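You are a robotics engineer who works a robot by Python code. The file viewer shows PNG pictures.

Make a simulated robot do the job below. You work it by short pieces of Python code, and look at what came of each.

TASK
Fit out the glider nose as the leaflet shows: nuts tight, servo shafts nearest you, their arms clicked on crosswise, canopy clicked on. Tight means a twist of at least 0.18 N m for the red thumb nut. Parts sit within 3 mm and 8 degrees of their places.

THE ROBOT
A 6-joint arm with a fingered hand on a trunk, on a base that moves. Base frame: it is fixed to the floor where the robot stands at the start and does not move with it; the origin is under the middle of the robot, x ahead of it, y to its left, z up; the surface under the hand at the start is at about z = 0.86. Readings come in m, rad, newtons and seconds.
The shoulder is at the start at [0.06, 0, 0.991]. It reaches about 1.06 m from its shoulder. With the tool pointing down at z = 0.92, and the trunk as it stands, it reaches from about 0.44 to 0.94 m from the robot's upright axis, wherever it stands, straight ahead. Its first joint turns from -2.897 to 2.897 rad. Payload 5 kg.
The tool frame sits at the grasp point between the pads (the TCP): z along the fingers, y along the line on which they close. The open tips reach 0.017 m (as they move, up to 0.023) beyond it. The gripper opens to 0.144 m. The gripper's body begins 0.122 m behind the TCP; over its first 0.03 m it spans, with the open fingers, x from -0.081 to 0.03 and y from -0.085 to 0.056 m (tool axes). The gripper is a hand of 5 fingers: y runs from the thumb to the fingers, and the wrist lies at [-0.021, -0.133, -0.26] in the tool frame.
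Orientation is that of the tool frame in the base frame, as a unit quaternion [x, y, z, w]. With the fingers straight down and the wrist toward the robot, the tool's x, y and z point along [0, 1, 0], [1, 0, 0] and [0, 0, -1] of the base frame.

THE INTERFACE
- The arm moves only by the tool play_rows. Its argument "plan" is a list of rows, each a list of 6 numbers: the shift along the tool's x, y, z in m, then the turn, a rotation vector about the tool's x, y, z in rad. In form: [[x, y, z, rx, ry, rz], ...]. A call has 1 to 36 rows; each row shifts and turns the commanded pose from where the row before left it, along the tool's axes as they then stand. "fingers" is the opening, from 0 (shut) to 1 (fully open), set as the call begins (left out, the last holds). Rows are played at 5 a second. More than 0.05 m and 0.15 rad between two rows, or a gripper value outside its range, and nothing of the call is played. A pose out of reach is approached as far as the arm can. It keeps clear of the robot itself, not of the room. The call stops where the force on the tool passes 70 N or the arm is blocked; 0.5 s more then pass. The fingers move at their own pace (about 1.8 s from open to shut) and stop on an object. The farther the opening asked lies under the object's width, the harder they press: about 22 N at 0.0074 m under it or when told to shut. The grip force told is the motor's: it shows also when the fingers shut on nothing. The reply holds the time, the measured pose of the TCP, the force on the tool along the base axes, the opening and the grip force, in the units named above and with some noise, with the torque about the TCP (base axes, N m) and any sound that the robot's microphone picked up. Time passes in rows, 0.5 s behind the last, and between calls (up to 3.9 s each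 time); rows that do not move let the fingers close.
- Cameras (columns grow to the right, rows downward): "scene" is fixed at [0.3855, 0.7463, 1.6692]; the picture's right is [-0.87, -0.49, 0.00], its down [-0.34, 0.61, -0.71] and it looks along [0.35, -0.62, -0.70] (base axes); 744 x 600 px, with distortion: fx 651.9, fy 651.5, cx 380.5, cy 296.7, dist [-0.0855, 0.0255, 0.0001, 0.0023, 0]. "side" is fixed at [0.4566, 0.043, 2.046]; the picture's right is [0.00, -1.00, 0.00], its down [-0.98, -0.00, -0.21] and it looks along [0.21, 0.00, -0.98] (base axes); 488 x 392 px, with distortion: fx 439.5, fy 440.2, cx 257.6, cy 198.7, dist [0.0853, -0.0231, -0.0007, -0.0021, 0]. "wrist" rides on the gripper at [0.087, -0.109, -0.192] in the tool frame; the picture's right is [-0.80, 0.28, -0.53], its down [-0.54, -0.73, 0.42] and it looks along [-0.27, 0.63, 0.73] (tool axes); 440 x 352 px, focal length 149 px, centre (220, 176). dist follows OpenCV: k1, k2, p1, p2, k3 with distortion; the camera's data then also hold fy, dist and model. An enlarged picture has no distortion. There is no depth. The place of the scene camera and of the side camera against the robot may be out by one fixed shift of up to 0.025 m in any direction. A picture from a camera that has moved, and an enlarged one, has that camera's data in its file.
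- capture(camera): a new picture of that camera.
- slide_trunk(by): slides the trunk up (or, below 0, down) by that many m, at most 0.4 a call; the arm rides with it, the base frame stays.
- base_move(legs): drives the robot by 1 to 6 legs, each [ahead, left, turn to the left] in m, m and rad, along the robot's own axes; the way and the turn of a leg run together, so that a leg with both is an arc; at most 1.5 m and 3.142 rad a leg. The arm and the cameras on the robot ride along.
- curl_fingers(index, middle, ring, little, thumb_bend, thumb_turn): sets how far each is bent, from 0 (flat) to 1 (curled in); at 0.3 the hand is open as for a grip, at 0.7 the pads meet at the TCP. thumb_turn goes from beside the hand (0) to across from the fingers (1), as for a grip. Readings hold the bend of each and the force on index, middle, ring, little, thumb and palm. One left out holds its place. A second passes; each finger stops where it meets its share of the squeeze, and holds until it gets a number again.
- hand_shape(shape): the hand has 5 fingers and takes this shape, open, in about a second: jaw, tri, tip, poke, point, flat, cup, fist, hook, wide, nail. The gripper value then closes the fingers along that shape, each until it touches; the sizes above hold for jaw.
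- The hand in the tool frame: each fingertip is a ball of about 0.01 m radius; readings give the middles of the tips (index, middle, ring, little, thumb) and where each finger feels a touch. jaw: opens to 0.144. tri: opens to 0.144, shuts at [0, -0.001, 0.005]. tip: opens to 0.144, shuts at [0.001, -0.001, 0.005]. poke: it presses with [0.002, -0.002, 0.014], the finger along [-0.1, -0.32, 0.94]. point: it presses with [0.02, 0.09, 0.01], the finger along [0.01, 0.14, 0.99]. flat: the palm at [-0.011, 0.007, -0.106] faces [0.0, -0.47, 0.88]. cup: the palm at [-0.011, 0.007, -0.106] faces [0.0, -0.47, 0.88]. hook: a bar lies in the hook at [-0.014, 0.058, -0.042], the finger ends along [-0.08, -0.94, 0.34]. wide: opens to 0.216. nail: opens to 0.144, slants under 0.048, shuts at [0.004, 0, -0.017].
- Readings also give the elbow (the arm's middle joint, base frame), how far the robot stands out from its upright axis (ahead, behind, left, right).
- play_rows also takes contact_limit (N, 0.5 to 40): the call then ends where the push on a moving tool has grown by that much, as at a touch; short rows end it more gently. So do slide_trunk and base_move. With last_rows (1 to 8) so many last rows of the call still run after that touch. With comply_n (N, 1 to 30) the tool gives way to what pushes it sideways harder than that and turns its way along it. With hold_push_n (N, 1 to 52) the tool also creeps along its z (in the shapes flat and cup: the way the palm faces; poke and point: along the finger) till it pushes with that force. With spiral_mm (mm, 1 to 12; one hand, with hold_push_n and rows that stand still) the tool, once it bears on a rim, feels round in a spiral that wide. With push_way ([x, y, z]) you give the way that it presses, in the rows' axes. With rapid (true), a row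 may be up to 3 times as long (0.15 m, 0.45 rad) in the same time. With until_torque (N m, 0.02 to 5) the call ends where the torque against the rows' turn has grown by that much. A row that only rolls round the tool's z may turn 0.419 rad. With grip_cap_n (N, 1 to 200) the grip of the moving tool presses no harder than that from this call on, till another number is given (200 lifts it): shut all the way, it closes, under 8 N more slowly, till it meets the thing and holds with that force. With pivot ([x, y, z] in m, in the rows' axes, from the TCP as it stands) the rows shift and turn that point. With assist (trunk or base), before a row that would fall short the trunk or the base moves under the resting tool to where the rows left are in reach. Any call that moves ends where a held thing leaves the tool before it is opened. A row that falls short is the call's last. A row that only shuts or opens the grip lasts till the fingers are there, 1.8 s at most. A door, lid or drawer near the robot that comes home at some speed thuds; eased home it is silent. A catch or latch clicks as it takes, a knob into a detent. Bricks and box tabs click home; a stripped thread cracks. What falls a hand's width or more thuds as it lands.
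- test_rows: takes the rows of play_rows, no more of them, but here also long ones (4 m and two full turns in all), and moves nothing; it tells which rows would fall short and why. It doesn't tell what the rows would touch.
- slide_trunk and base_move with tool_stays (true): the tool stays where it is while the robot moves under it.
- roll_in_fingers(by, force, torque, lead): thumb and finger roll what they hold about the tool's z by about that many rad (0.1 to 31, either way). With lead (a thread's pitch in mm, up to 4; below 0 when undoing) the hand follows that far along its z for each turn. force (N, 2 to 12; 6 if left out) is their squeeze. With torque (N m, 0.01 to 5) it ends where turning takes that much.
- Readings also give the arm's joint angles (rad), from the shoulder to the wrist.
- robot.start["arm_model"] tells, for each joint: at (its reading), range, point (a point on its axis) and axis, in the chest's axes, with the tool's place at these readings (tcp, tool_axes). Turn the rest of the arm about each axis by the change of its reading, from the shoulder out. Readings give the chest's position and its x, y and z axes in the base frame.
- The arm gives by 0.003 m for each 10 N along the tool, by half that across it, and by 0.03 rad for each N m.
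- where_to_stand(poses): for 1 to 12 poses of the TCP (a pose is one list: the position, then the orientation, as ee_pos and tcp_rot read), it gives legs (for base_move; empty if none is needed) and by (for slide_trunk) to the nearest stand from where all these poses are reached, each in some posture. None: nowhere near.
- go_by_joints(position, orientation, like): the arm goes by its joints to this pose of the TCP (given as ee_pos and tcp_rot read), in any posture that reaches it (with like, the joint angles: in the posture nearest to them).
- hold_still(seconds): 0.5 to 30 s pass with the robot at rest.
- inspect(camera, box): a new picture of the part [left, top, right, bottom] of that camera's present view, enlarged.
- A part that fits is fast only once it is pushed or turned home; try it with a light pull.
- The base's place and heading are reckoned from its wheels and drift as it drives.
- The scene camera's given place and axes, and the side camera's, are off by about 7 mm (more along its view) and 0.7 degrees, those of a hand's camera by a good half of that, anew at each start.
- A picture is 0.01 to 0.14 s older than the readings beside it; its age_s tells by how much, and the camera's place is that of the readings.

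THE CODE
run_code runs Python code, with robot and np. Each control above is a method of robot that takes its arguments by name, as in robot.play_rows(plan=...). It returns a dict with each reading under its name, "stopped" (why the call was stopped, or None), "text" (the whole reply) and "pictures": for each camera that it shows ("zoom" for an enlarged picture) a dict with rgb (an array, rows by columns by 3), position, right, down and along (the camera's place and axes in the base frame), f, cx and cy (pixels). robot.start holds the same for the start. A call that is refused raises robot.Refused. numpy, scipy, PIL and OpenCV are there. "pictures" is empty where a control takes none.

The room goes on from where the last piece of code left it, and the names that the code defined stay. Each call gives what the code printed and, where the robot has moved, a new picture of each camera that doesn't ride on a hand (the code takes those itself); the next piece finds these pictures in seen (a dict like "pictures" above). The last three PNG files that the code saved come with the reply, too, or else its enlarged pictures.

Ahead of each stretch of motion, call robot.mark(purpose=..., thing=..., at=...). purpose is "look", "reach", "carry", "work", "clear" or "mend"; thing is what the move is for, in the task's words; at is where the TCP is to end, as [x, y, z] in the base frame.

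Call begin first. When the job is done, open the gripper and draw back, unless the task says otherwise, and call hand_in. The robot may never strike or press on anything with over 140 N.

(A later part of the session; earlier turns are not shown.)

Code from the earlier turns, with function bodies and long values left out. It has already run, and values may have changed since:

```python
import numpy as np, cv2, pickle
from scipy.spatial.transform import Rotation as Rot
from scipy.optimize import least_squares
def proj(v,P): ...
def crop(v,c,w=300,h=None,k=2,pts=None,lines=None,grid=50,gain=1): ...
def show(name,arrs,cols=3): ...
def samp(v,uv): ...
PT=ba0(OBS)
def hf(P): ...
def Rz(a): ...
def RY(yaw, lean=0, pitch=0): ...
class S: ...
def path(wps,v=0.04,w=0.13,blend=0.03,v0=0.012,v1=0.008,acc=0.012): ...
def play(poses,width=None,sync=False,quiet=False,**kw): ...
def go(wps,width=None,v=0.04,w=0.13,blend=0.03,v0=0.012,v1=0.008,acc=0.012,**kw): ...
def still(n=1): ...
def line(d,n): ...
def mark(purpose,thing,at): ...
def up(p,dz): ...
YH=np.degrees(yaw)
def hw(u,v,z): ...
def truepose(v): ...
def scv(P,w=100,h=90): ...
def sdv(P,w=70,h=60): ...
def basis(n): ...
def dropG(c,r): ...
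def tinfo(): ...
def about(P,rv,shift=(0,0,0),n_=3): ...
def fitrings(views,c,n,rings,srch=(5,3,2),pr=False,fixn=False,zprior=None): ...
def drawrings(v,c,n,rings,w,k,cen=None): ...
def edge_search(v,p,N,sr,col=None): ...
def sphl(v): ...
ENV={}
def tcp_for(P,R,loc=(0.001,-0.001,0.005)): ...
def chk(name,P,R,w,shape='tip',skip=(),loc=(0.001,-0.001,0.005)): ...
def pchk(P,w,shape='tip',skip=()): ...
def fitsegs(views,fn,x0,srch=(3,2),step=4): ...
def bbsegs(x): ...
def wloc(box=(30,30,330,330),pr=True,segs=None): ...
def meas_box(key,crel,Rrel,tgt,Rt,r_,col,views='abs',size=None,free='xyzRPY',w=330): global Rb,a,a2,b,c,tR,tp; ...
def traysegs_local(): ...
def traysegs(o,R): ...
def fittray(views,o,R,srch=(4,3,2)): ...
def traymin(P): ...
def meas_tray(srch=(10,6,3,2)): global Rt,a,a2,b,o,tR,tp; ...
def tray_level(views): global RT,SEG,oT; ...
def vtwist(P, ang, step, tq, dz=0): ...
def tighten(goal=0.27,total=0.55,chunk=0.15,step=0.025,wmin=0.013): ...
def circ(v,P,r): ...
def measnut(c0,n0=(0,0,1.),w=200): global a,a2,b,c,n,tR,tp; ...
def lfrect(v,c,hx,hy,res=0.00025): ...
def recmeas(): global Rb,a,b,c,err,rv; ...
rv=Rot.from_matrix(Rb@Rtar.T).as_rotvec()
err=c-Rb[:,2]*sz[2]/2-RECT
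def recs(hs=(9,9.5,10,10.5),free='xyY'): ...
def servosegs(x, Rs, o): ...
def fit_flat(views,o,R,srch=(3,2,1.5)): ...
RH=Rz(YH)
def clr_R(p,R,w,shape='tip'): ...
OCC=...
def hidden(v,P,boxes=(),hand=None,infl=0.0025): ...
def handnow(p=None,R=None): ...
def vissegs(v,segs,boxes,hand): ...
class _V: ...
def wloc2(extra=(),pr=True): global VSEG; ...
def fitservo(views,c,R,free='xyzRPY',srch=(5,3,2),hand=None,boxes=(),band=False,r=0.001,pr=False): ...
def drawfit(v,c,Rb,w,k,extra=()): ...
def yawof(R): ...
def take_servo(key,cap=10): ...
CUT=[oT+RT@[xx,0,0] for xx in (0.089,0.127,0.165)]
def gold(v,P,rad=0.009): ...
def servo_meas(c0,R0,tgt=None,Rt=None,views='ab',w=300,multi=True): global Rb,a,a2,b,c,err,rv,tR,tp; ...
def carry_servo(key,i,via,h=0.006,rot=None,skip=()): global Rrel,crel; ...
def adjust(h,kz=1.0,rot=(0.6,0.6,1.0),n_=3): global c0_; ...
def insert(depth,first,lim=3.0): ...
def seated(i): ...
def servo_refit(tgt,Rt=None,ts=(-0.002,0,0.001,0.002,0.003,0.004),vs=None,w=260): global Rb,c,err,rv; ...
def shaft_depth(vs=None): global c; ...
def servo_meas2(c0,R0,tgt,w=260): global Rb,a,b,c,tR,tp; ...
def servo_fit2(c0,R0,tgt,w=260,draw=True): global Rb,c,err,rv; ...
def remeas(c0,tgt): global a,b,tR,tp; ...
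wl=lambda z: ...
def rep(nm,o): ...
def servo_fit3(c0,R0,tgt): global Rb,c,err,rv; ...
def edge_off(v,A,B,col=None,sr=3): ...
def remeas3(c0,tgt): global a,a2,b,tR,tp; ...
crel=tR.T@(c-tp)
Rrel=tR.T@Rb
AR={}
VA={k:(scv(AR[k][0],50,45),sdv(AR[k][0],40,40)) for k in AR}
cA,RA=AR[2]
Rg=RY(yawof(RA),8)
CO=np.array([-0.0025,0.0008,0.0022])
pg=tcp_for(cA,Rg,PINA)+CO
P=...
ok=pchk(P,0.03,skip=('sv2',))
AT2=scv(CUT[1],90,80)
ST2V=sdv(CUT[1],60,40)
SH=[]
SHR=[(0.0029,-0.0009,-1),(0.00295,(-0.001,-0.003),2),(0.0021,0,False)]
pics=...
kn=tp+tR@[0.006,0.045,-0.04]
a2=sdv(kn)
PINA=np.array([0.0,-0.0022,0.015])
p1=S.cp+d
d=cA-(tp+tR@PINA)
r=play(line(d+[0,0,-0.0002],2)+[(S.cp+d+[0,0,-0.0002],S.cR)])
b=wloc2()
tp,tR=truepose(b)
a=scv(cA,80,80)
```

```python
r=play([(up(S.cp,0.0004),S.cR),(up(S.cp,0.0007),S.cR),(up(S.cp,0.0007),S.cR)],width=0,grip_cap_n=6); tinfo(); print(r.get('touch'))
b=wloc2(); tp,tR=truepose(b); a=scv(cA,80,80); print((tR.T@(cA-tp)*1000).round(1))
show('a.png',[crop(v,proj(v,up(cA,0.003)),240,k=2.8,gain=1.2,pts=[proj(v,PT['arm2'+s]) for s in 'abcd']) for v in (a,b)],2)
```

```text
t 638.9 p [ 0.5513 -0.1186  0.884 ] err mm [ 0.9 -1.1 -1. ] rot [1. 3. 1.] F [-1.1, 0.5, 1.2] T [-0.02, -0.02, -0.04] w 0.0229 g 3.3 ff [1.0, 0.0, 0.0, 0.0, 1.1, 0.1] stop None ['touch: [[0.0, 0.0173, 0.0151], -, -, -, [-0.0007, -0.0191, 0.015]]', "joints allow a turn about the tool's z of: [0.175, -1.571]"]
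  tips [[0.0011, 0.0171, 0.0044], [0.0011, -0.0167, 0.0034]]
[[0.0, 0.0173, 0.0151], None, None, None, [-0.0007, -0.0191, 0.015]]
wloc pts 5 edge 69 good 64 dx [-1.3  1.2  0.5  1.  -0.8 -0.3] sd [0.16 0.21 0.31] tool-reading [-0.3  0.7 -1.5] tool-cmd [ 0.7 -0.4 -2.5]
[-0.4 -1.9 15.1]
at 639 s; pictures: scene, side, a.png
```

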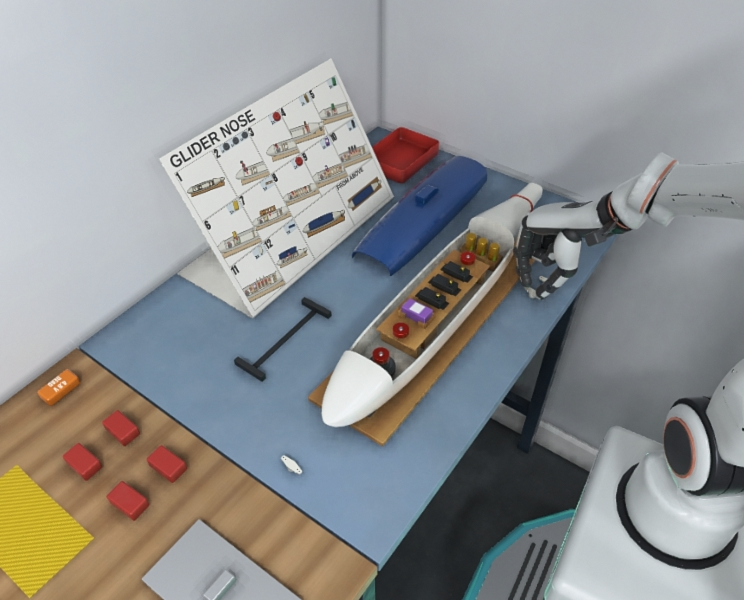

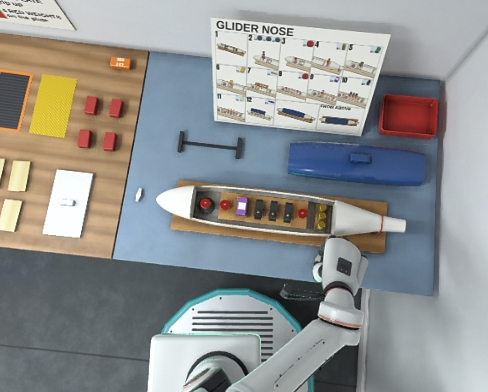

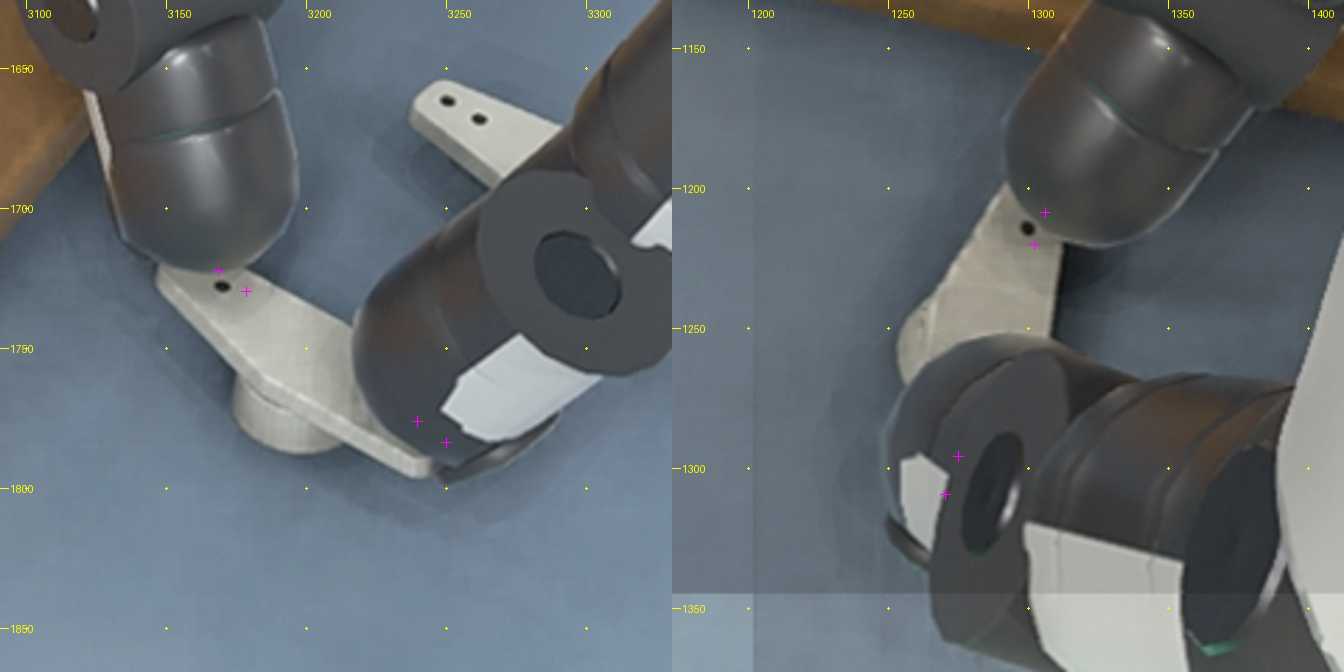

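```python
r=play(still(3)); tinfo(); print(r.get('touch'))
if min(r['finger forces'][0],r['finger forces'][4])>2:
    mark('carry','white servo arm',up(SH[2],0.017))
    r=play([(up(S.cp,z),S.cR) for z in (0.002,0.006,0.012)]); tinfo(); print(r.get('touch'))
b=wloc2(); tp,tR=truepose(b); a=scv(cA,80,80); c=tp+tR@[0,0,0.015]
show('a.png',[crop(v,proj(v,c),240,k=2.8,gain=1.2) for v in (a,b)],2)
```

```text
t 639.6 p [ 0.5513 -0.1186  0.8842] err mm [ 0.9 -1.1 -0.8] rot [1. 3. 1.] F [0.9, 0.3, 0.8] T [-0.02, 0.02, 0.0] w 0.021 g 2.4 ff [0.3, 0.1, 0.0, 0.0, 0.7, 0.0] stop None ['mean force: [-0.16, -0.17, 0.75]', 'touch: [-, -, -, -, [-0.0005, -0.0165, 0.015]]', "joints allow a turn about the tool's z of: [0.175, -1.571]"]
  tips [[0.0011, 0.0171, 0.0044], [0.0008, -0.0169, 0.0041]]
[None, None, None, None, [-0.0005, -0.0165, 0.015]]
wloc pts 5 edge 71 good 67 dx [-1.4  1.1  0.4  1.1 -0.9 -0.2] sd [0.16 0.21 0.3 ] tool-reading [-0.2  0.6 -1.5] tool-cmd [ 0.7 -0.5 -2.3]
at 640 s; pictures: scene, side, a.png
```

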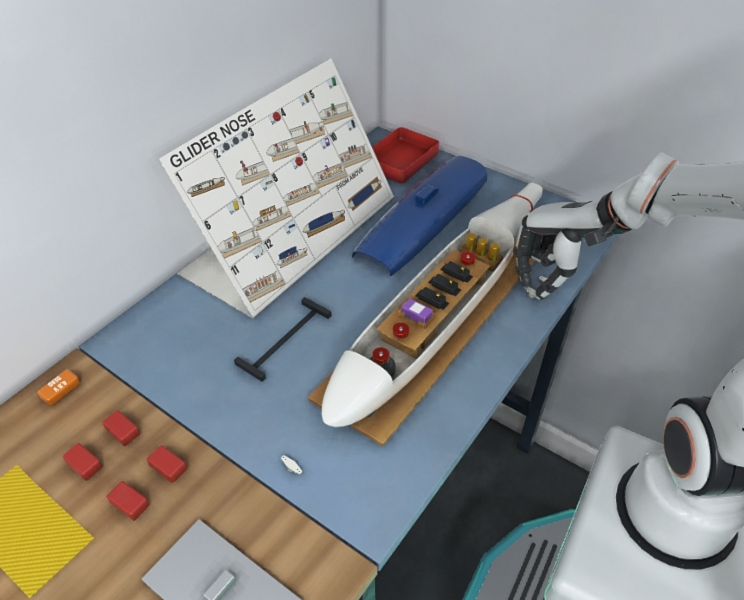

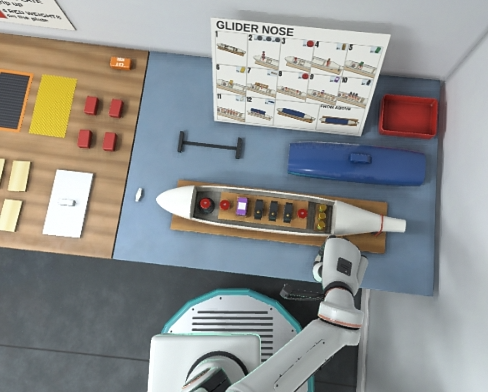

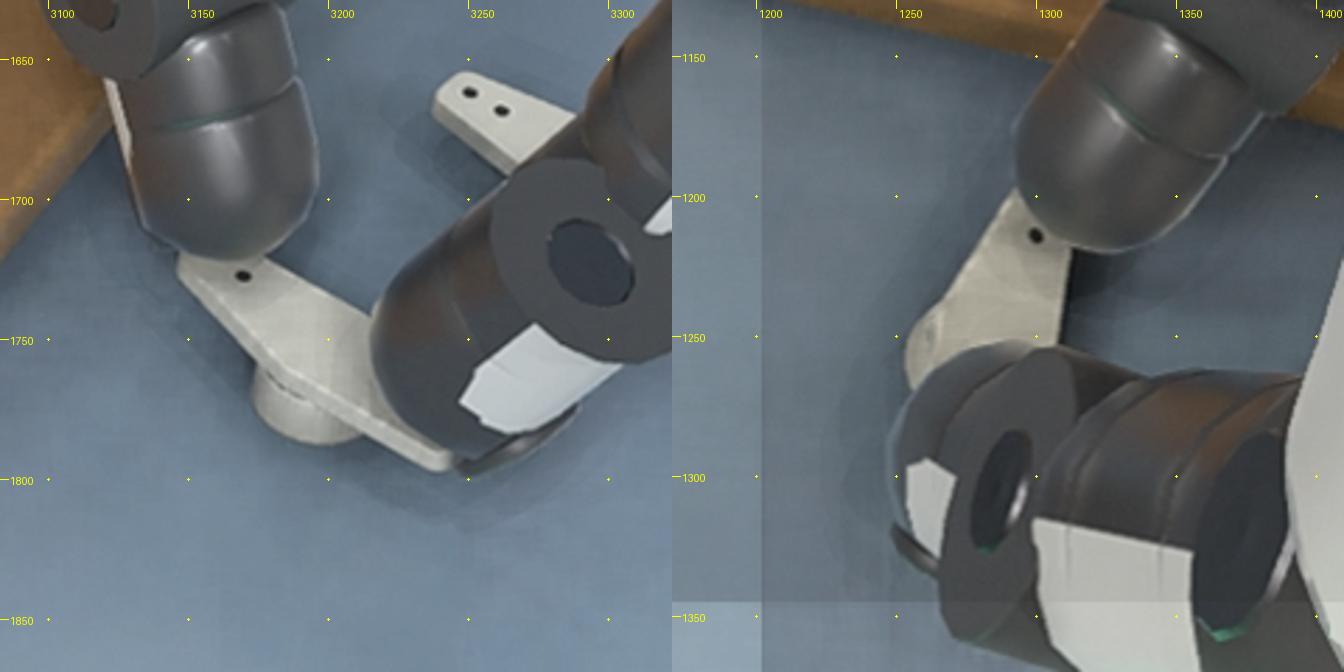

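```python
r=play([(up(S.cp,0.0005),S.cR)]*4,width=0.004,grip_cap_n=9); tinfo(); print(r.get('touch'),r['bend'])
b=wloc2(); tp,tR=truepose(b); a=scv(cA,80,80); c=tp+tR@[0,0,0.015]; print((tR.T@(cA-tp)*1000).round(1))
show('a.png',[crop(v,proj(v,c),240,k=2.8,gain=1.2) for v in (a,b)],2)
```

```text
t 640.6 p [ 0.5517 -0.1196  0.8841] err mm [ 1.3 -2.1 -1.4] rot [1. 3. 1.] F [1.0, 0.6, -0.5] T [0.01, 0.06, -0.03] w 0.0172 g 3.8 ff [0.8, 0.0, 0.0, 0.0, 0.9, 0.0] stop None ['mean force: [-0.15, 0.15, -0.28]', 'touch: [[0.0, 0.0188, 0.0161], -, -, -, [-0.0002, -0.0188, 0.0153]]', "joints allow a turn about the tool's z of: [0.175, -1.571]"]
  tips [[0.0015, 0.0179, 0.0045], [0.0005, -0.0169, 0.002]]
[[0.0, 0.0188, 0.0161], None, None, None, [-0.0002, -0.0188, 0.0153]] [0.65, 0.99, 1.0, 1.0, 0.66, 1.0]
wloc pts 6 edge 71 good 67 dx [-1.8  1.8 -0.4  2.4  0.5 -0.6] sd [0.15 0.21 0.3 ] tool-reading [-0.5  1.4 -0.8] tool-cmd [ 0.8 -0.7 -2.2]
[-0.3 -2.2 15.9]
at 641 s; pictures: scene, side, a.png
```

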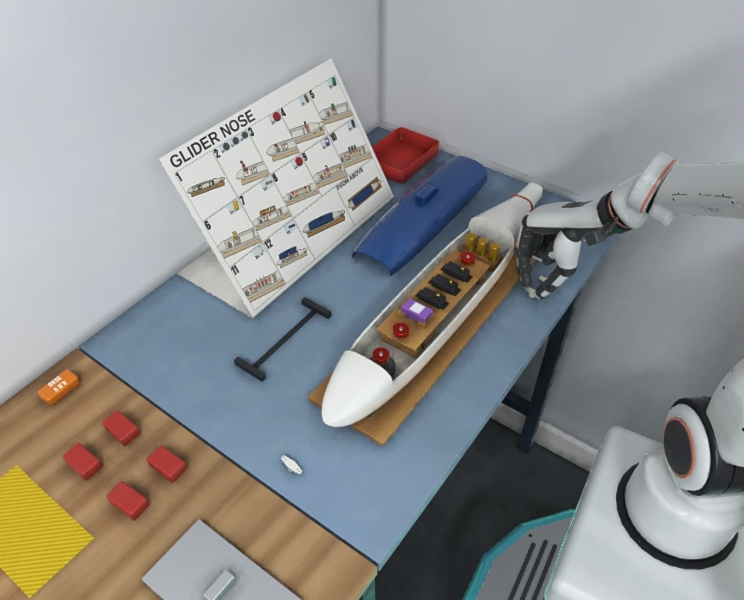

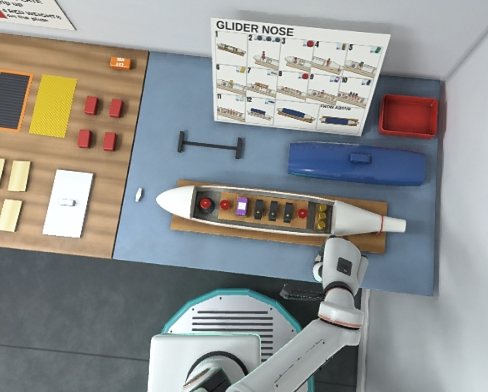

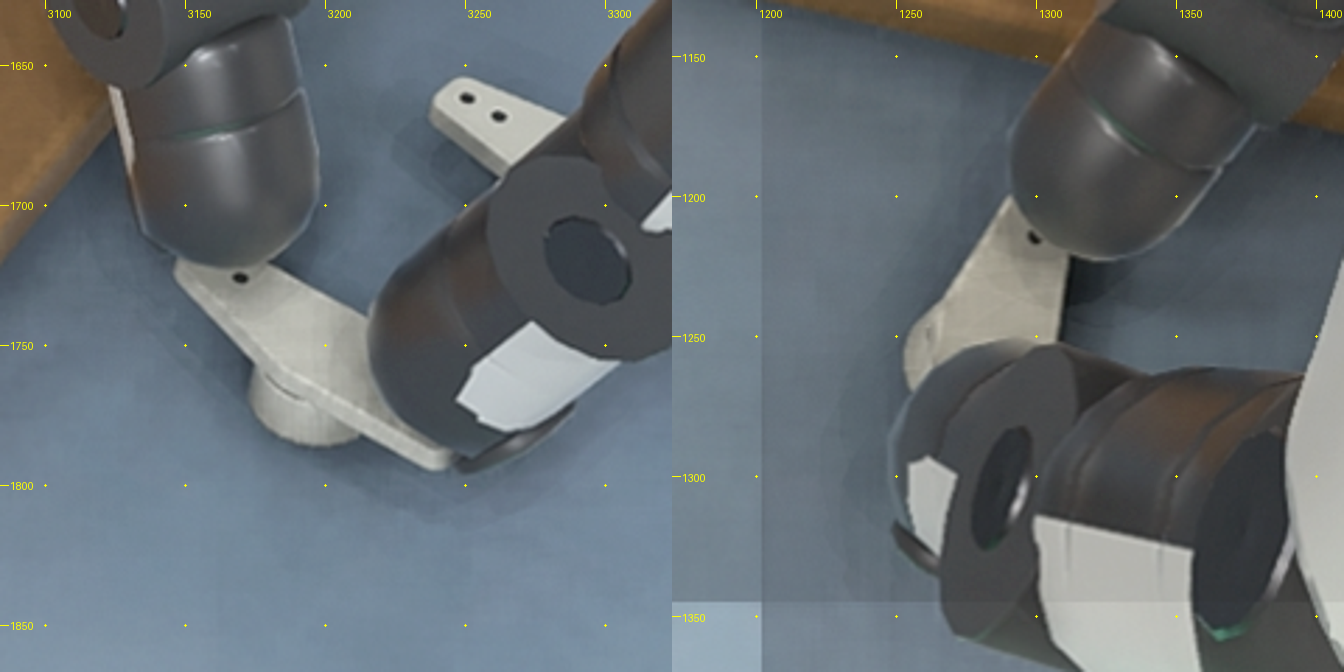

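```python
mark('carry','white servo arm',up(SH[2],0.017))
r=play(still(2)+[(up(S.cp,z),S.cR) for z in (0.0015,0.004,0.007)]); tinfo(); print(r.get('touch'),r['bend'])
b=wloc2(); tp,tR=truepose(b); a=scv(cA,80,80); c=tp+tR@[0,0,0.015]
show('a.png',[crop(v,proj(v,c),240,k=2.8,gain=1.2) for v in (a,b)],2)
```

```text
t 641.9 p [ 0.5519 -0.1203  0.89  ] err mm [ 1.5 -2.8 -2.5] rot [1. 3. 1.] F [-0.5, 0.4, -0.5] T [0.01, -0.03, -0.02] w 0.0172 g 3.6 ff [1.0, 0.0, 0.0, 0.0, 0.9, 0.0] stop None ['touch: [[-0.0003, 0.0181, 0.0161], -, -, -, [0.0005, -0.0188, 0.0166]]', "joints allow a turn about the tool's z of: [0.175, -1.571]"]
  tips [[0.0015, 0.0179, 0.0045], [0.0005, -0.0169, 0.002]]
[[-0.0003, 0.0181, 0.0161], None, None, None, [0.0005, -0.0188, 0.0166]] [0.65, 0.99, 1.0, 1.0, 0.66, 1.0]
wloc pts 7 edge 70 good 65 dx [-0.7  0.3 -1.6  1.7 -2.5 -1.5] sd [0.14 0.18 0.26] tool-reading [ 0.9  1.4 -1.9] tool-cmd [ 2.4 -1.4 -4.4]
at 642 s; pictures: scene, side, a.png
```

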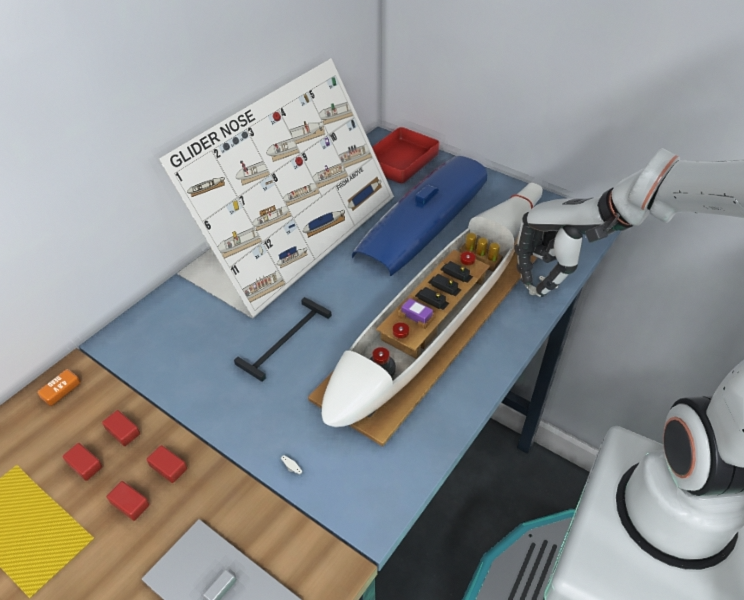

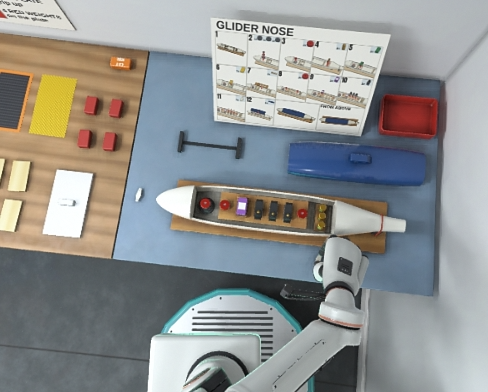

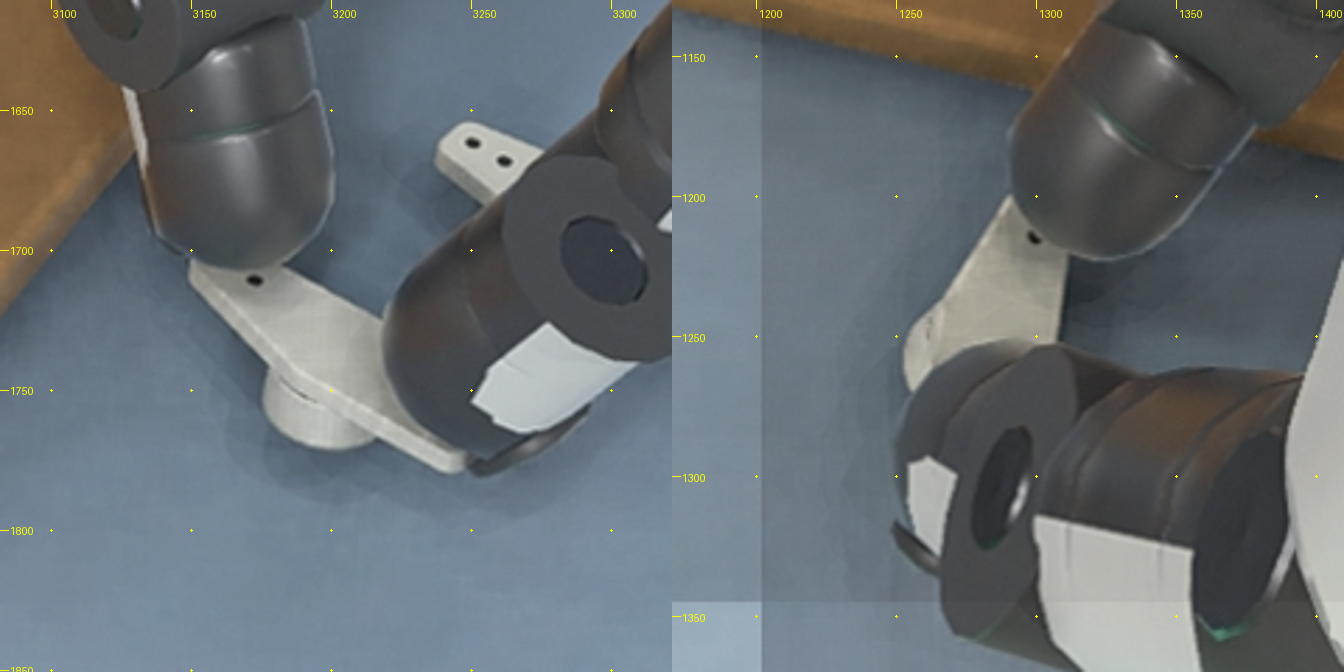

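```python
AP=np.array([0.0065,0.0031,0.003,0.006,0.009])  # half width mid, half width end, plate thickness, hub radius, height
def arm_feats(v,c,R,ap):
    wm,we,th,rh,hh=ap; dv=R.T@(v.pos-c); out=[]
    for sy in (1,-1):
        for sx in (1,-1):
            t=np.linspace(0.1,0.88,16); nl=np.array([sx*(wm-we),sy*0.019,0]); nl/=np.linalg.norm(nl); z=-th if nl@dv>0 else 0
            out.append((np.c_[sx*0.019*t,sy*(wm+(we-wm)*t),0*t+z],np.tile([sx*0.019,sy*(we-wm),0],(16,1)),np.tile(nl,(16,1)),'e'))
    t0=np.arctan2(dv[1],dv[0]); t=t0+np.linspace(-1.45,1.45,25); e=np.c_[np.cos(t),np.sin(t),0*t]
    out.append((e*rh-[0,0,hh],np.c_[-np.sin(t),np.cos(t),0*t],e,'h'))
    for s in (1,-1):
        e=np.array([np.cos(t0+s*np.pi/2),np.sin(t0+s*np.pi/2),0]); z=np.linspace(-hh+0.0005,-th-0.0005,6)
        out.append((e*rh+np.c_[0*z,0*z,z],np.tile([0,0,1.],(6,1)),np.tile(e,(6,1)),'h'))
    return out
def darkspot(v,P,rad=0.0019):
    u=proj(v,P); s=np.linalg.norm(proj(v,P+basis(P-v.pos)[0]*rad)-u); g=np.arange(-s,s+0.01,0.25)
    for it in range(3):
        U=u+np.stack(np.meshgrid(g,g),-1); I=samp(v,U).mean(-1); m=np.linalg.norm(U-u,axis=-1)<s*(1 if it==0 else 0.75); lo,hi=I[m].min(),np.percentile(I[m],80)
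        w=np.clip((lo+0.55*(hi-lo)-I),0,None)*m; u=(U*w[...,None]).sum((0,1))/w.sum()
    return u,lo/hi
def fitarm(views,c,R,free='xyzRPY',srch=(5,3,2),hand=None,boxes=(),holes=(0.012,),infl=0.0015,prior=3):
    idx=['xyzRPYabcde'.index(k) for k in free]; x=np.zeros(11); c=np.array(c,float)
    def pose(x): return c+x[:3],Rot.from_rotvec(x[3:6]).as_matrix()@R
    for it,sr in enumerate(srch):
        cc,RR=pose(x); E=[]; Hs=[]
        for v in views:
            F=arm_feats(v,cc,RR,AP+x[6:]); D=None
            for k,(Pl,Tl,Nl,kind) in enumerate(F):
                P=cc+Pl@RR.T; p=proj(v,P); T=proj(v,P+Tl/np.linalg.norm(Tl,axis=1,keepdims=True)@RR.T*1e-4)-p; T/=np.linalg.norm(T,axis=1,keepdims=True); N=np.c_[T[:,1],-T[:,0]]
                N*=np.sign((N*(proj(v,P+Nl@RR.T*1e-4)-p)).sum(1))[:,None]
                q,ok=edge_search(v,p,N,sr,(0.4,0.4,0.4)); ok&=~hidden(v,P,boxes,hand,infl)
                d=RR.T@(v.pos-cc); d=d/d[2]
                if kind=='h':
                    Q=Pl+d*(-0.003-Pl[:,2:3]); ok&=~((np.abs(Q[:,1])<0.0073-0.18*np.abs(Q[:,0]))&(np.abs(Q[:,0])<0.02))
                else:
                    hid=np.zeros(len(Pl),bool)
                    for z in (-0.004,-0.0065,-0.009): Q=Pl+d*(z-Pl[:,2:3]); hid|=np.hypot(Q[:,0],Q[:,1])<0.0068
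                    ok&=~hid
                E.append((v,k,ok,q[ok],N[ok]))
            if it>0 or len(srch)==1:
                for hx in holes:
                    P=cc+RR@[hx,0,0]
                    if not hidden(v,P,(),hand,-0.002)[0]:
                        u,ct=darkspot(v,P)
                        if ct<0.65: Hs.append((v,hx,u))
        def f(y):
            z=x.copy(); z[idx]=y; c2,R2=pose(z); FF={id(v):arm_feats(v,cc,RR,AP+z[6:]) for v in views}
            return np.concatenate([((proj(v,c2+FF[id(v)][k][0][ok]@R2.T)-q)*N).sum(1) for v,k,ok,q,N in E if ok.any()]+[np.tile(proj(v,c2+R2@[hx,0,0])-u,4) for v,hx,u in Hs]+[z[3:6]*prior])
        o=least_squares(f,x[idx],loss='cauchy',f_scale=0.6,x_scale=np.array([1e-3]*3+[0.03]*3+[1e-3]*5)[idx]); x[idx]=o.x
    fitarm.E=E; fitarm.Hs=Hs; fitarm.x=x; fitarm.n=[int(sum(e[2].sum() for e in E if e[0] is v)) for v in views]; fitarm.sd=np.sqrt(np.diag(np.linalg.pinv(o.jac.T@o.jac)))*0.4
    return (*pose(x),float(np.mean(np.abs(o.fun)<0.7)))
def drawarm(v,c,R,w,k,extra=(),pts=()):
    return crop(v,proj(v,c-R[:,2]*0.004),w,k=k,gain=1.2,lines=[proj(v,c+F[0]@R.T) for F in arm_feats(v,c,R,AP)]+list(extra),pts=[proj(v,c+R@[0.012,0,0])]+list(pts))
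ps=[]
for k in (1,2,3):
    c_,R_,q=fitarm(list(VA[k]),*AR[k],free='xyYabcde',holes=(0.016,0.012,-0.012,-0.016),srch=(3,2,2)); print(k,(c_-AR[k][0])*1000,(AP+fitarm.x[6:])*1000,q,fitarm.n); ps.append(AP+fitarm.x[6:])
AP=np.median(ps,0); print(AP)
for k in (1,2,3):
    c_,R_,q=fitarm(list(VA[k]),*AR[k],holes=(0.016,0.012,-0.012,-0.016),srch=(3,2,2)); print(k,(c_-AR[k][0])*1000,np.degrees(AR[k][1].T@Rot.from_matrix(R_@AR[k][1].T).as_rotvec()).round(1),q)
c,Rb,q=fitarm([a,b],tp+tR@[0,0,0.0155],RA,hand=handnow(tp,tR)); print(q,fitarm.n,len(fitarm.Hs),(tR.T@(c-tp)*1000).round(2),np.degrees(RA.T@Rot.from_matrix(Rb@RA.T).as_rotvec()).round(1),fitarm.sd)
show('a.png',[drawarm(v,c,Rb,180,3.8) for v in (a,b)],2)
```

```text
1 [0.0157 0.0847 0.    ] [6.3273 2.8136 3.1119 6.427  8.8677] 0.9226804123711341 [67, 60]
2 [-0.0646 -0.0374  0.    ] [6.317  2.8406 2.8546 6.2828 8.8216] 0.9948979591836735 [74, 55]
3 [0.0493 0.0744 0.    ] [6.3435 2.8552 2.7176 6.4214 8.5778] 0.9851485148514851 [76, 59]
[0.0063 0.0028 0.0029 0.0064 0.0088]
1 [ 0.042   0.0832 -0.0737] [-0.   0.1  0.1] 0.89
2 [-0.0565 -0.1144 -0.0539] [1.1 0.1 0. ] 0.9644670050761421
3 [0.0476 0.0666 0.1035] [ 1.1  0.  -0. ] 0.9656862745098039
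1.0 [54, 36] 2 [ 1.44 -1.44 14.21] [ 1.3 -0.2  0.3] [0.     0.0001 0.0001 0.0061 0.0079 0.0063]
at 642 s; pictures: a.png
```

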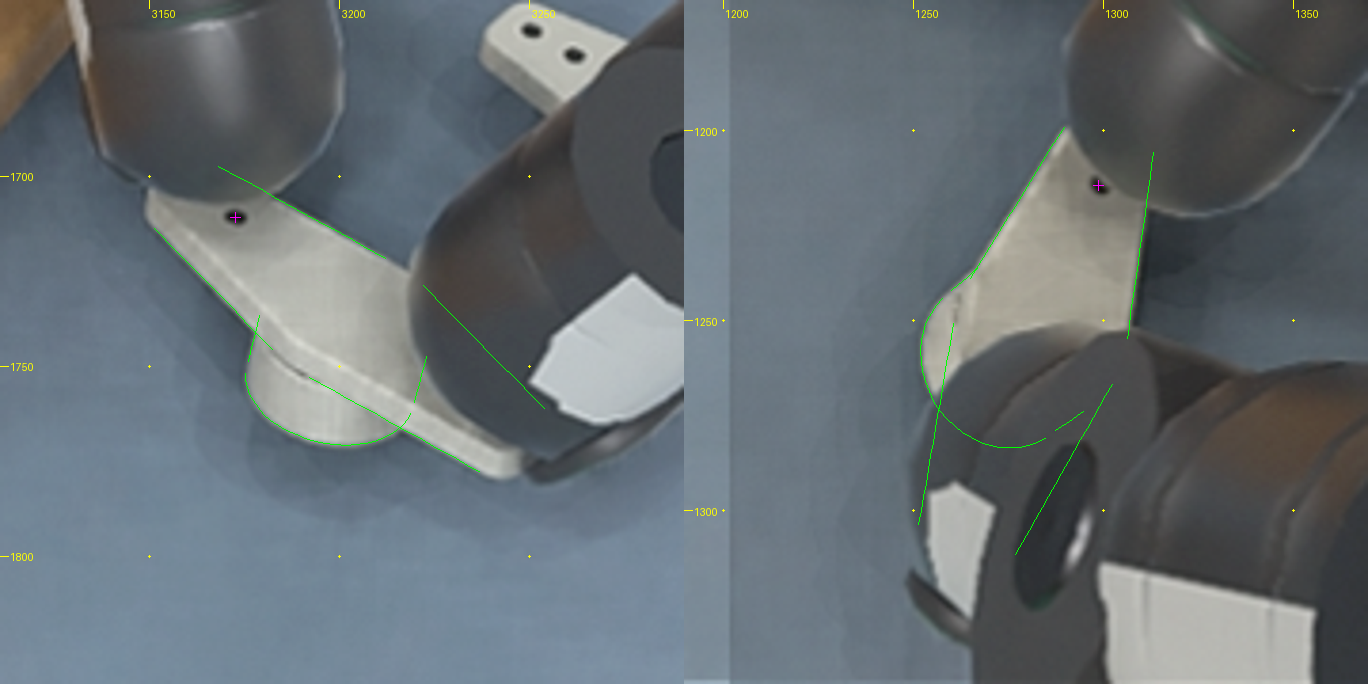

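```python
def armmeas(i,w=170,c0=None,R0=None):
    global a,b,tp,tR,c,Rb,err,rv
    b=wloc2([(S.p+S.R@[0,0,0.02],RH,np.array([0.04,0.014,0.01]))]); tp,tR=truepose(b); c0=tp+tR@crel if c0 is None else c0; R0=tR@Rrel if R0 is None else R0; a=scv(c0,60,60); hd=handnow(tp,tR); best=None
    for dv in ((0,0,0),(0.001,0,0),(-0.001,0,0),(0,0.001,0),(0,-0.001,0),(0,0,0.001),(0,0,-0.001)):
        o=fitarm([a,b],c0+dv,R0,hand=hd,srch=(4,3,2)); sc=o[2]*(sum(fitarm.n)+8*len(fitarm.Hs))
        if best is None or sc>best[0]: best=(sc,o,fitarm.n,len(fitarm.Hs))
    c,Rb,q=best[1]; rv=Rot.from_matrix(Rb@RH.T).as_rotvec(); err=c-Rb[:,2]*0.009-SH[i]
    print('q',round(q,2),best[2:],'tool',(tR.T@(c-tp)*1000).round(1),'rot',np.degrees(RH.T@rv).round(1),'err',(RH.T@err*1000).round(2))
    th=np.linspace(0,2*np.pi,30); rg=SH[i]+np.c_[0.003*np.cos(th),0.003*np.sin(th),0*th-0.0009]
    show('a.png',[drawarm(v,c,Rb,w,680/w,[proj(v,rg)]) for v in (a,b)],2)
def carry_arm(k,i,via,h=0.005):
    for s in 'abcd': PT.pop('arm%d%s'%(k,s),None)
    dropG(AR[k][0],0.021)
    Rn=Rz(YH-yawof(S.cR@Rrel))@S.cR
    pt=up(SH[i],h+0.009)-Rn@crel+np.array([-0.0024,0.0002,0.0023])
    mark('carry','white servo arm',up(pt,-h-0.005))
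    wps=[(w_[0],w_[1] if w_[1] is not None else Rn) for w_ in via]+[(up(pt,0.02),Rn),(pt,Rn)]
    P=path(wps,v=0.028,v0=0.008,acc=0.007,v1=0.005,blend=0.02); ok=pchk(P,0.016,skip=('hull','hull2','board'))
    print([tuple((hf(p+R_@crel-[0,0,0.011])*1000).round().astype(int).tolist()) for p,R_ in P]); return P,ok
crel=np.array([0.0,-0.0002,0.0156]); Rrel=tR.T@Rb
P,ok=carry_arm(2,2,[(np.r_[S.cp[:2]+[-0.003,0],0.993],S.cR)])
if ok:
    r=play(P); tinfo(); print(r.get('touch')); armmeas(2)
```

```text
rows 13 clear ((11, 'tail', 9), 0) every row is in reach
[(-108, -261, 874), (-108, -261, 888), (-109, -261, 908), (-109, -261, 934), (-108, -259, 958), (-96, -247, 967), (-77, -228, 968), (-58, -210, 968), (-40, -192, 969), (-23, -175, 969), (-14, -167, 964), (-13, -165, 954), (-13, -165, 950)]
t 645.0 p [ 0.6607 -0.0349  0.9741] err mm [ 5.1 -2.  -2.1] rot [ 2.  5. -2.] F [-0.1, 0.7, 0.4] T [0.01, 0.01, 0.0] w 0.0172 g 4.0 ff [0.5, 0.1, 0.0, 0.0, 0.7, 0.0] stop None ['touch: [[-0.0005, 0.0189, 0.0167], -, -, -, [-0.001, -0.0178, 0.0152]]', "joints allow a turn about the tool's z of: [4.363, -1.571]"]
  tips [[0.0015, 0.0179, 0.0045], [0.0, -0.0161, 0.0039]]
[[-0.0005, 0.0189, 0.0167], None, None, None, [-0.001, -0.0178, 0.0152]]
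wloc pts 24 edge 135 good 113 dx [ 0.1  2.3  1.1  1.2  1.2 -2.5] sd [0.05 0.1  0.06] tool-reading [-1.8  1.1  0.1] tool-cmd [ 3.3 -0.9 -2. ]
q 1.0 ([59, 35], 2) tool [ 0.7 -0.1 15.9] rot [ 3.   0.  -0.3] err [0.98 0.63 5.16]
at 645 s; pictures: scene, side, a.png
```

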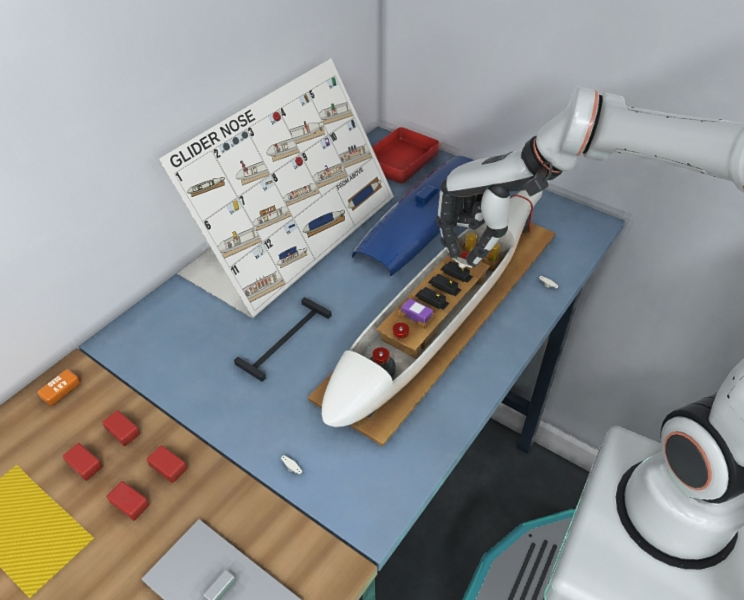

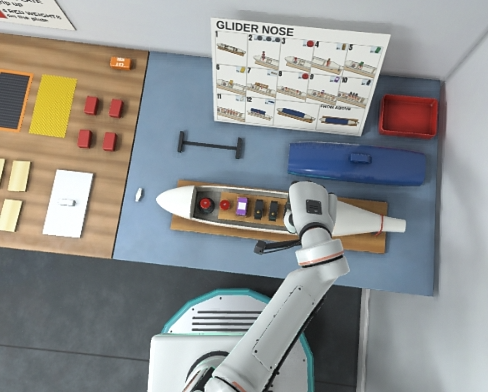

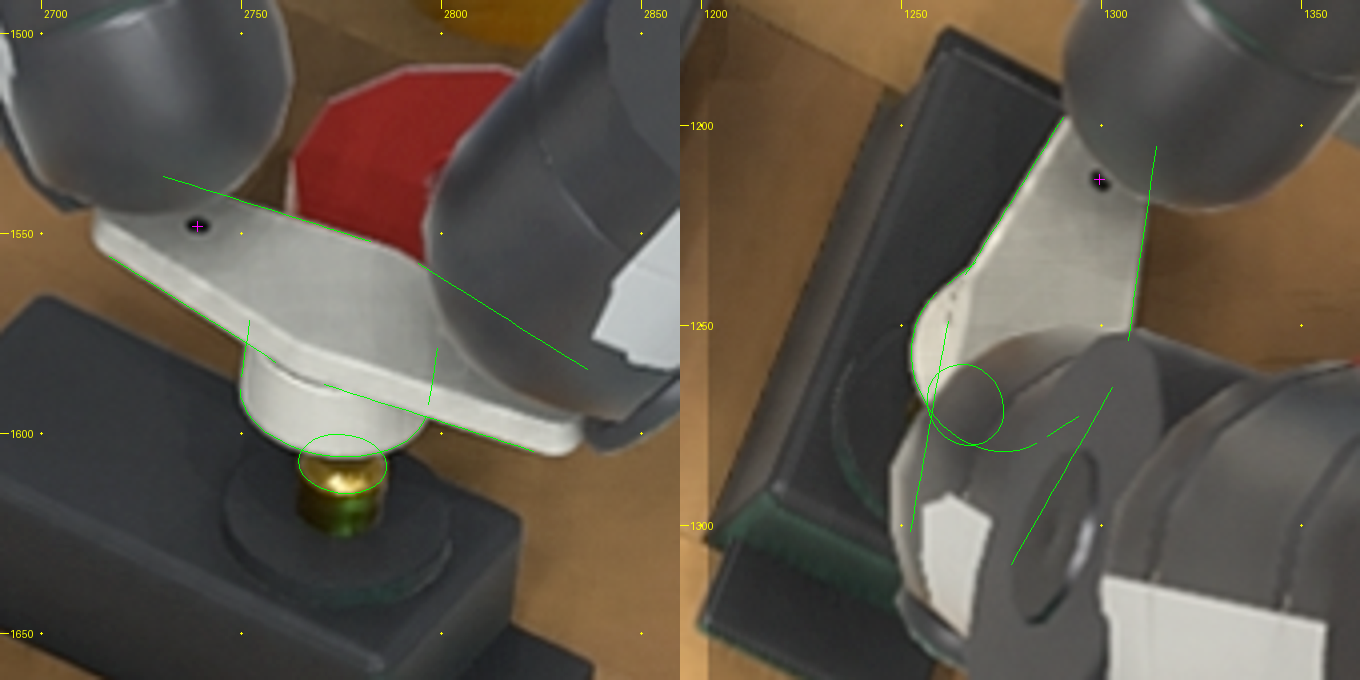

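```python
def armadj(h,n_=3):
    global crel,Rrel
    crel=tR.T@(c-tp); Rrel=tR.T@Rb
    rr=RH@((RH.T@-rv+np.radians([1.0,0,0]))*np.array([0.8,0.5,1.0]))
    return play(about(c-Rb[:,2]*0.009,rr,[-err[0],-err[1],h-err[2]],n_))
armadj(0.001); print(S.r.get('touch')); armmeas(2)
```

```text
t 645.9 p [ 0.6577 -0.0352  0.9691] err mm [ 3.1 -2.4 -3. ] rot [7. 0. 1.] F [1.6, -0.8, -0.3] T [0.0, -0.01, 0.02] w 0.0171 g 4.1 ff [0.6, 0.1, 0.0, 0.0, 0.7, 0.0] stop None ['touch: [[-0.0001, 0.0182, 0.0158], -, -, -, [-0.0009, -0.0177, 0.0157]]', "joints allow a turn about the tool's z of: [4.363, -1.571]"]
[[-0.0001, 0.0182, 0.0158], None, None, None, [-0.0009, -0.0177, 0.0157]]
wloc pts 24 edge 146 good 128 dx [ 0.4  2.   1.4  0.7  0.8 -3. ] sd [0.04 0.09 0.06] tool-reading [-0.2  1.9  0.9] tool-cmd [ 2.9 -0.5 -2.1]
q 0.98 ([61, 35], 2) tool [ 0.7  0.  15.8] rot [ 1.5  0.  -0.1] err [-0.31  0.47  1.  ]
at 646 s; pictures: scene, side, a.png
```

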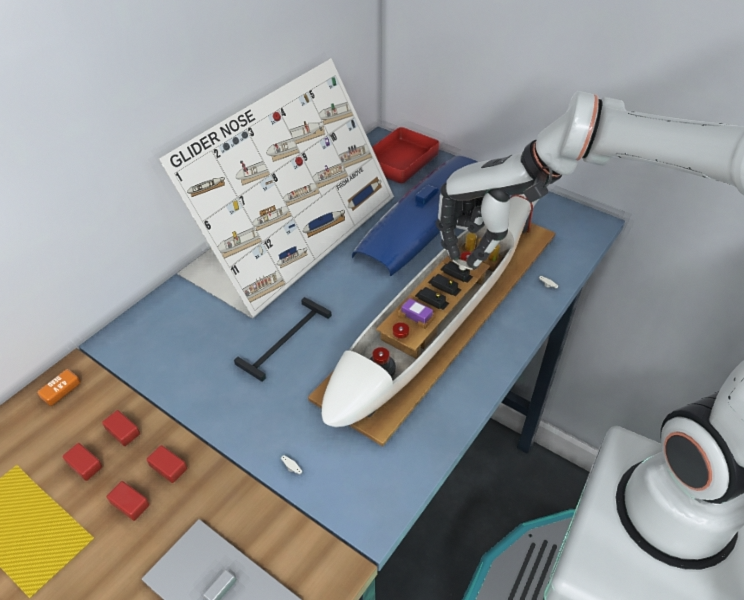

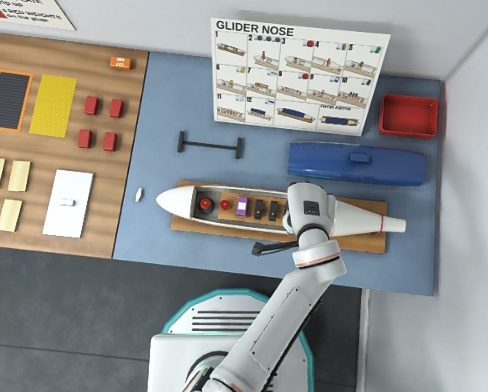

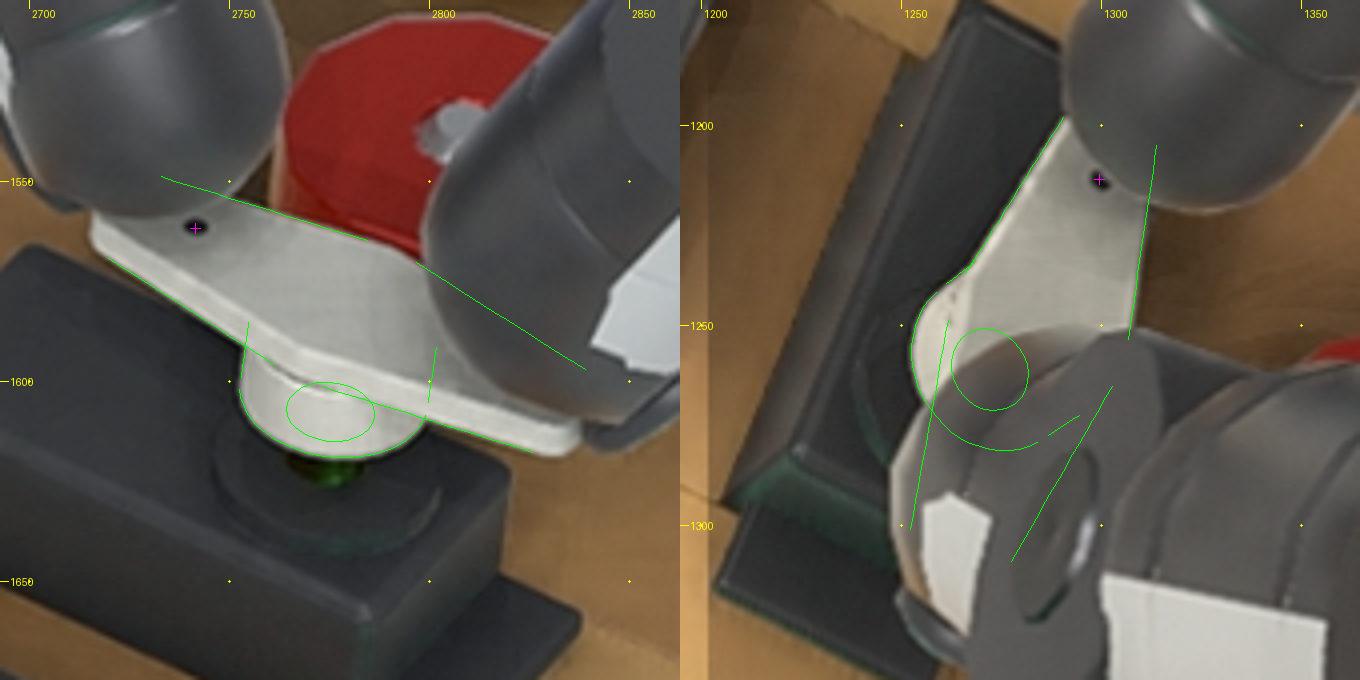

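```python
def armdown(depth,first,lim=3.0,step=0.0009):
    p0=S.cp+np.array(first,float); R_=S.cR.copy(); zs=np.arange(0.0003,depth+1e-6,step); z0=S.p[2]; off_=S.cp[2]-S.p[2]
    r=play([(up(p0,-z),R_) for z in zs],contact_limit=lim)
    if r['stopped']: S.cR=R_; S.cp=np.array([p0[0],p0[1],S.p[2]+off_])
    print('went down',round((z0-S.p[2])*1000,1),r.get('touch'),[l for l in r['text'].split('\n') if 'sound' in l or 'heard' in l or 'click' in l]); return r
crel=tR.T@(c-tp); Rrel=tR.T@Rb
r=armdown(0.008,-err*[1,1,0]); armmeas(2)
```

```text
t 648.3 p [ 0.657  -0.0358  0.9666] err mm [0. 0. 0.] rot [0. 0. 0.] F [0.8, -0.8, -0.5] T [0.05, 0.01, -0.02] w 0.0191 g 7.0 ff [4.2, 0.0, 0.1, 0.0, 2.9, 0.0] stop stopped in row 9: the force on the tool changed by as much as was asked; the commanded pose now lies on the row's line, as far along as the tool got ['touch: [[0.0003, 0.0179, 0.016], -, -, -, [-0.0006, -0.0195, 0.0165]]', "joints allow a turn about the tool's z of: [0.349, -1.571]", 'heard: snap', "stopped in row 9: the force on the tool changed by as much as was asked; the commanded pose now lies on the row's line, as far along as the tool got"]
went down 2.5 [[0.0003, 0.0179, 0.016], None, None, None, [-0.0006, -0.0195, 0.0165]] ['heard: snap']
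wloc pts 24 edge 163 good 146 dx [-0.4  0.6  1.3 -0.1  0.2 -1.6] sd [0.04 0.09 0.06] tool-reading [ 0.3  2.3 -1.9] tool-cmd [ 2.4 -0.2 -4.9]
q 0.98 ([60, 36], 2) tool [ 0.7 -0.5 15.7] rot [ 0.6 -0.9  0.2] err [-0.82  0.07 -4.22]
at 648 s; pictures: scene, side, a.png
```

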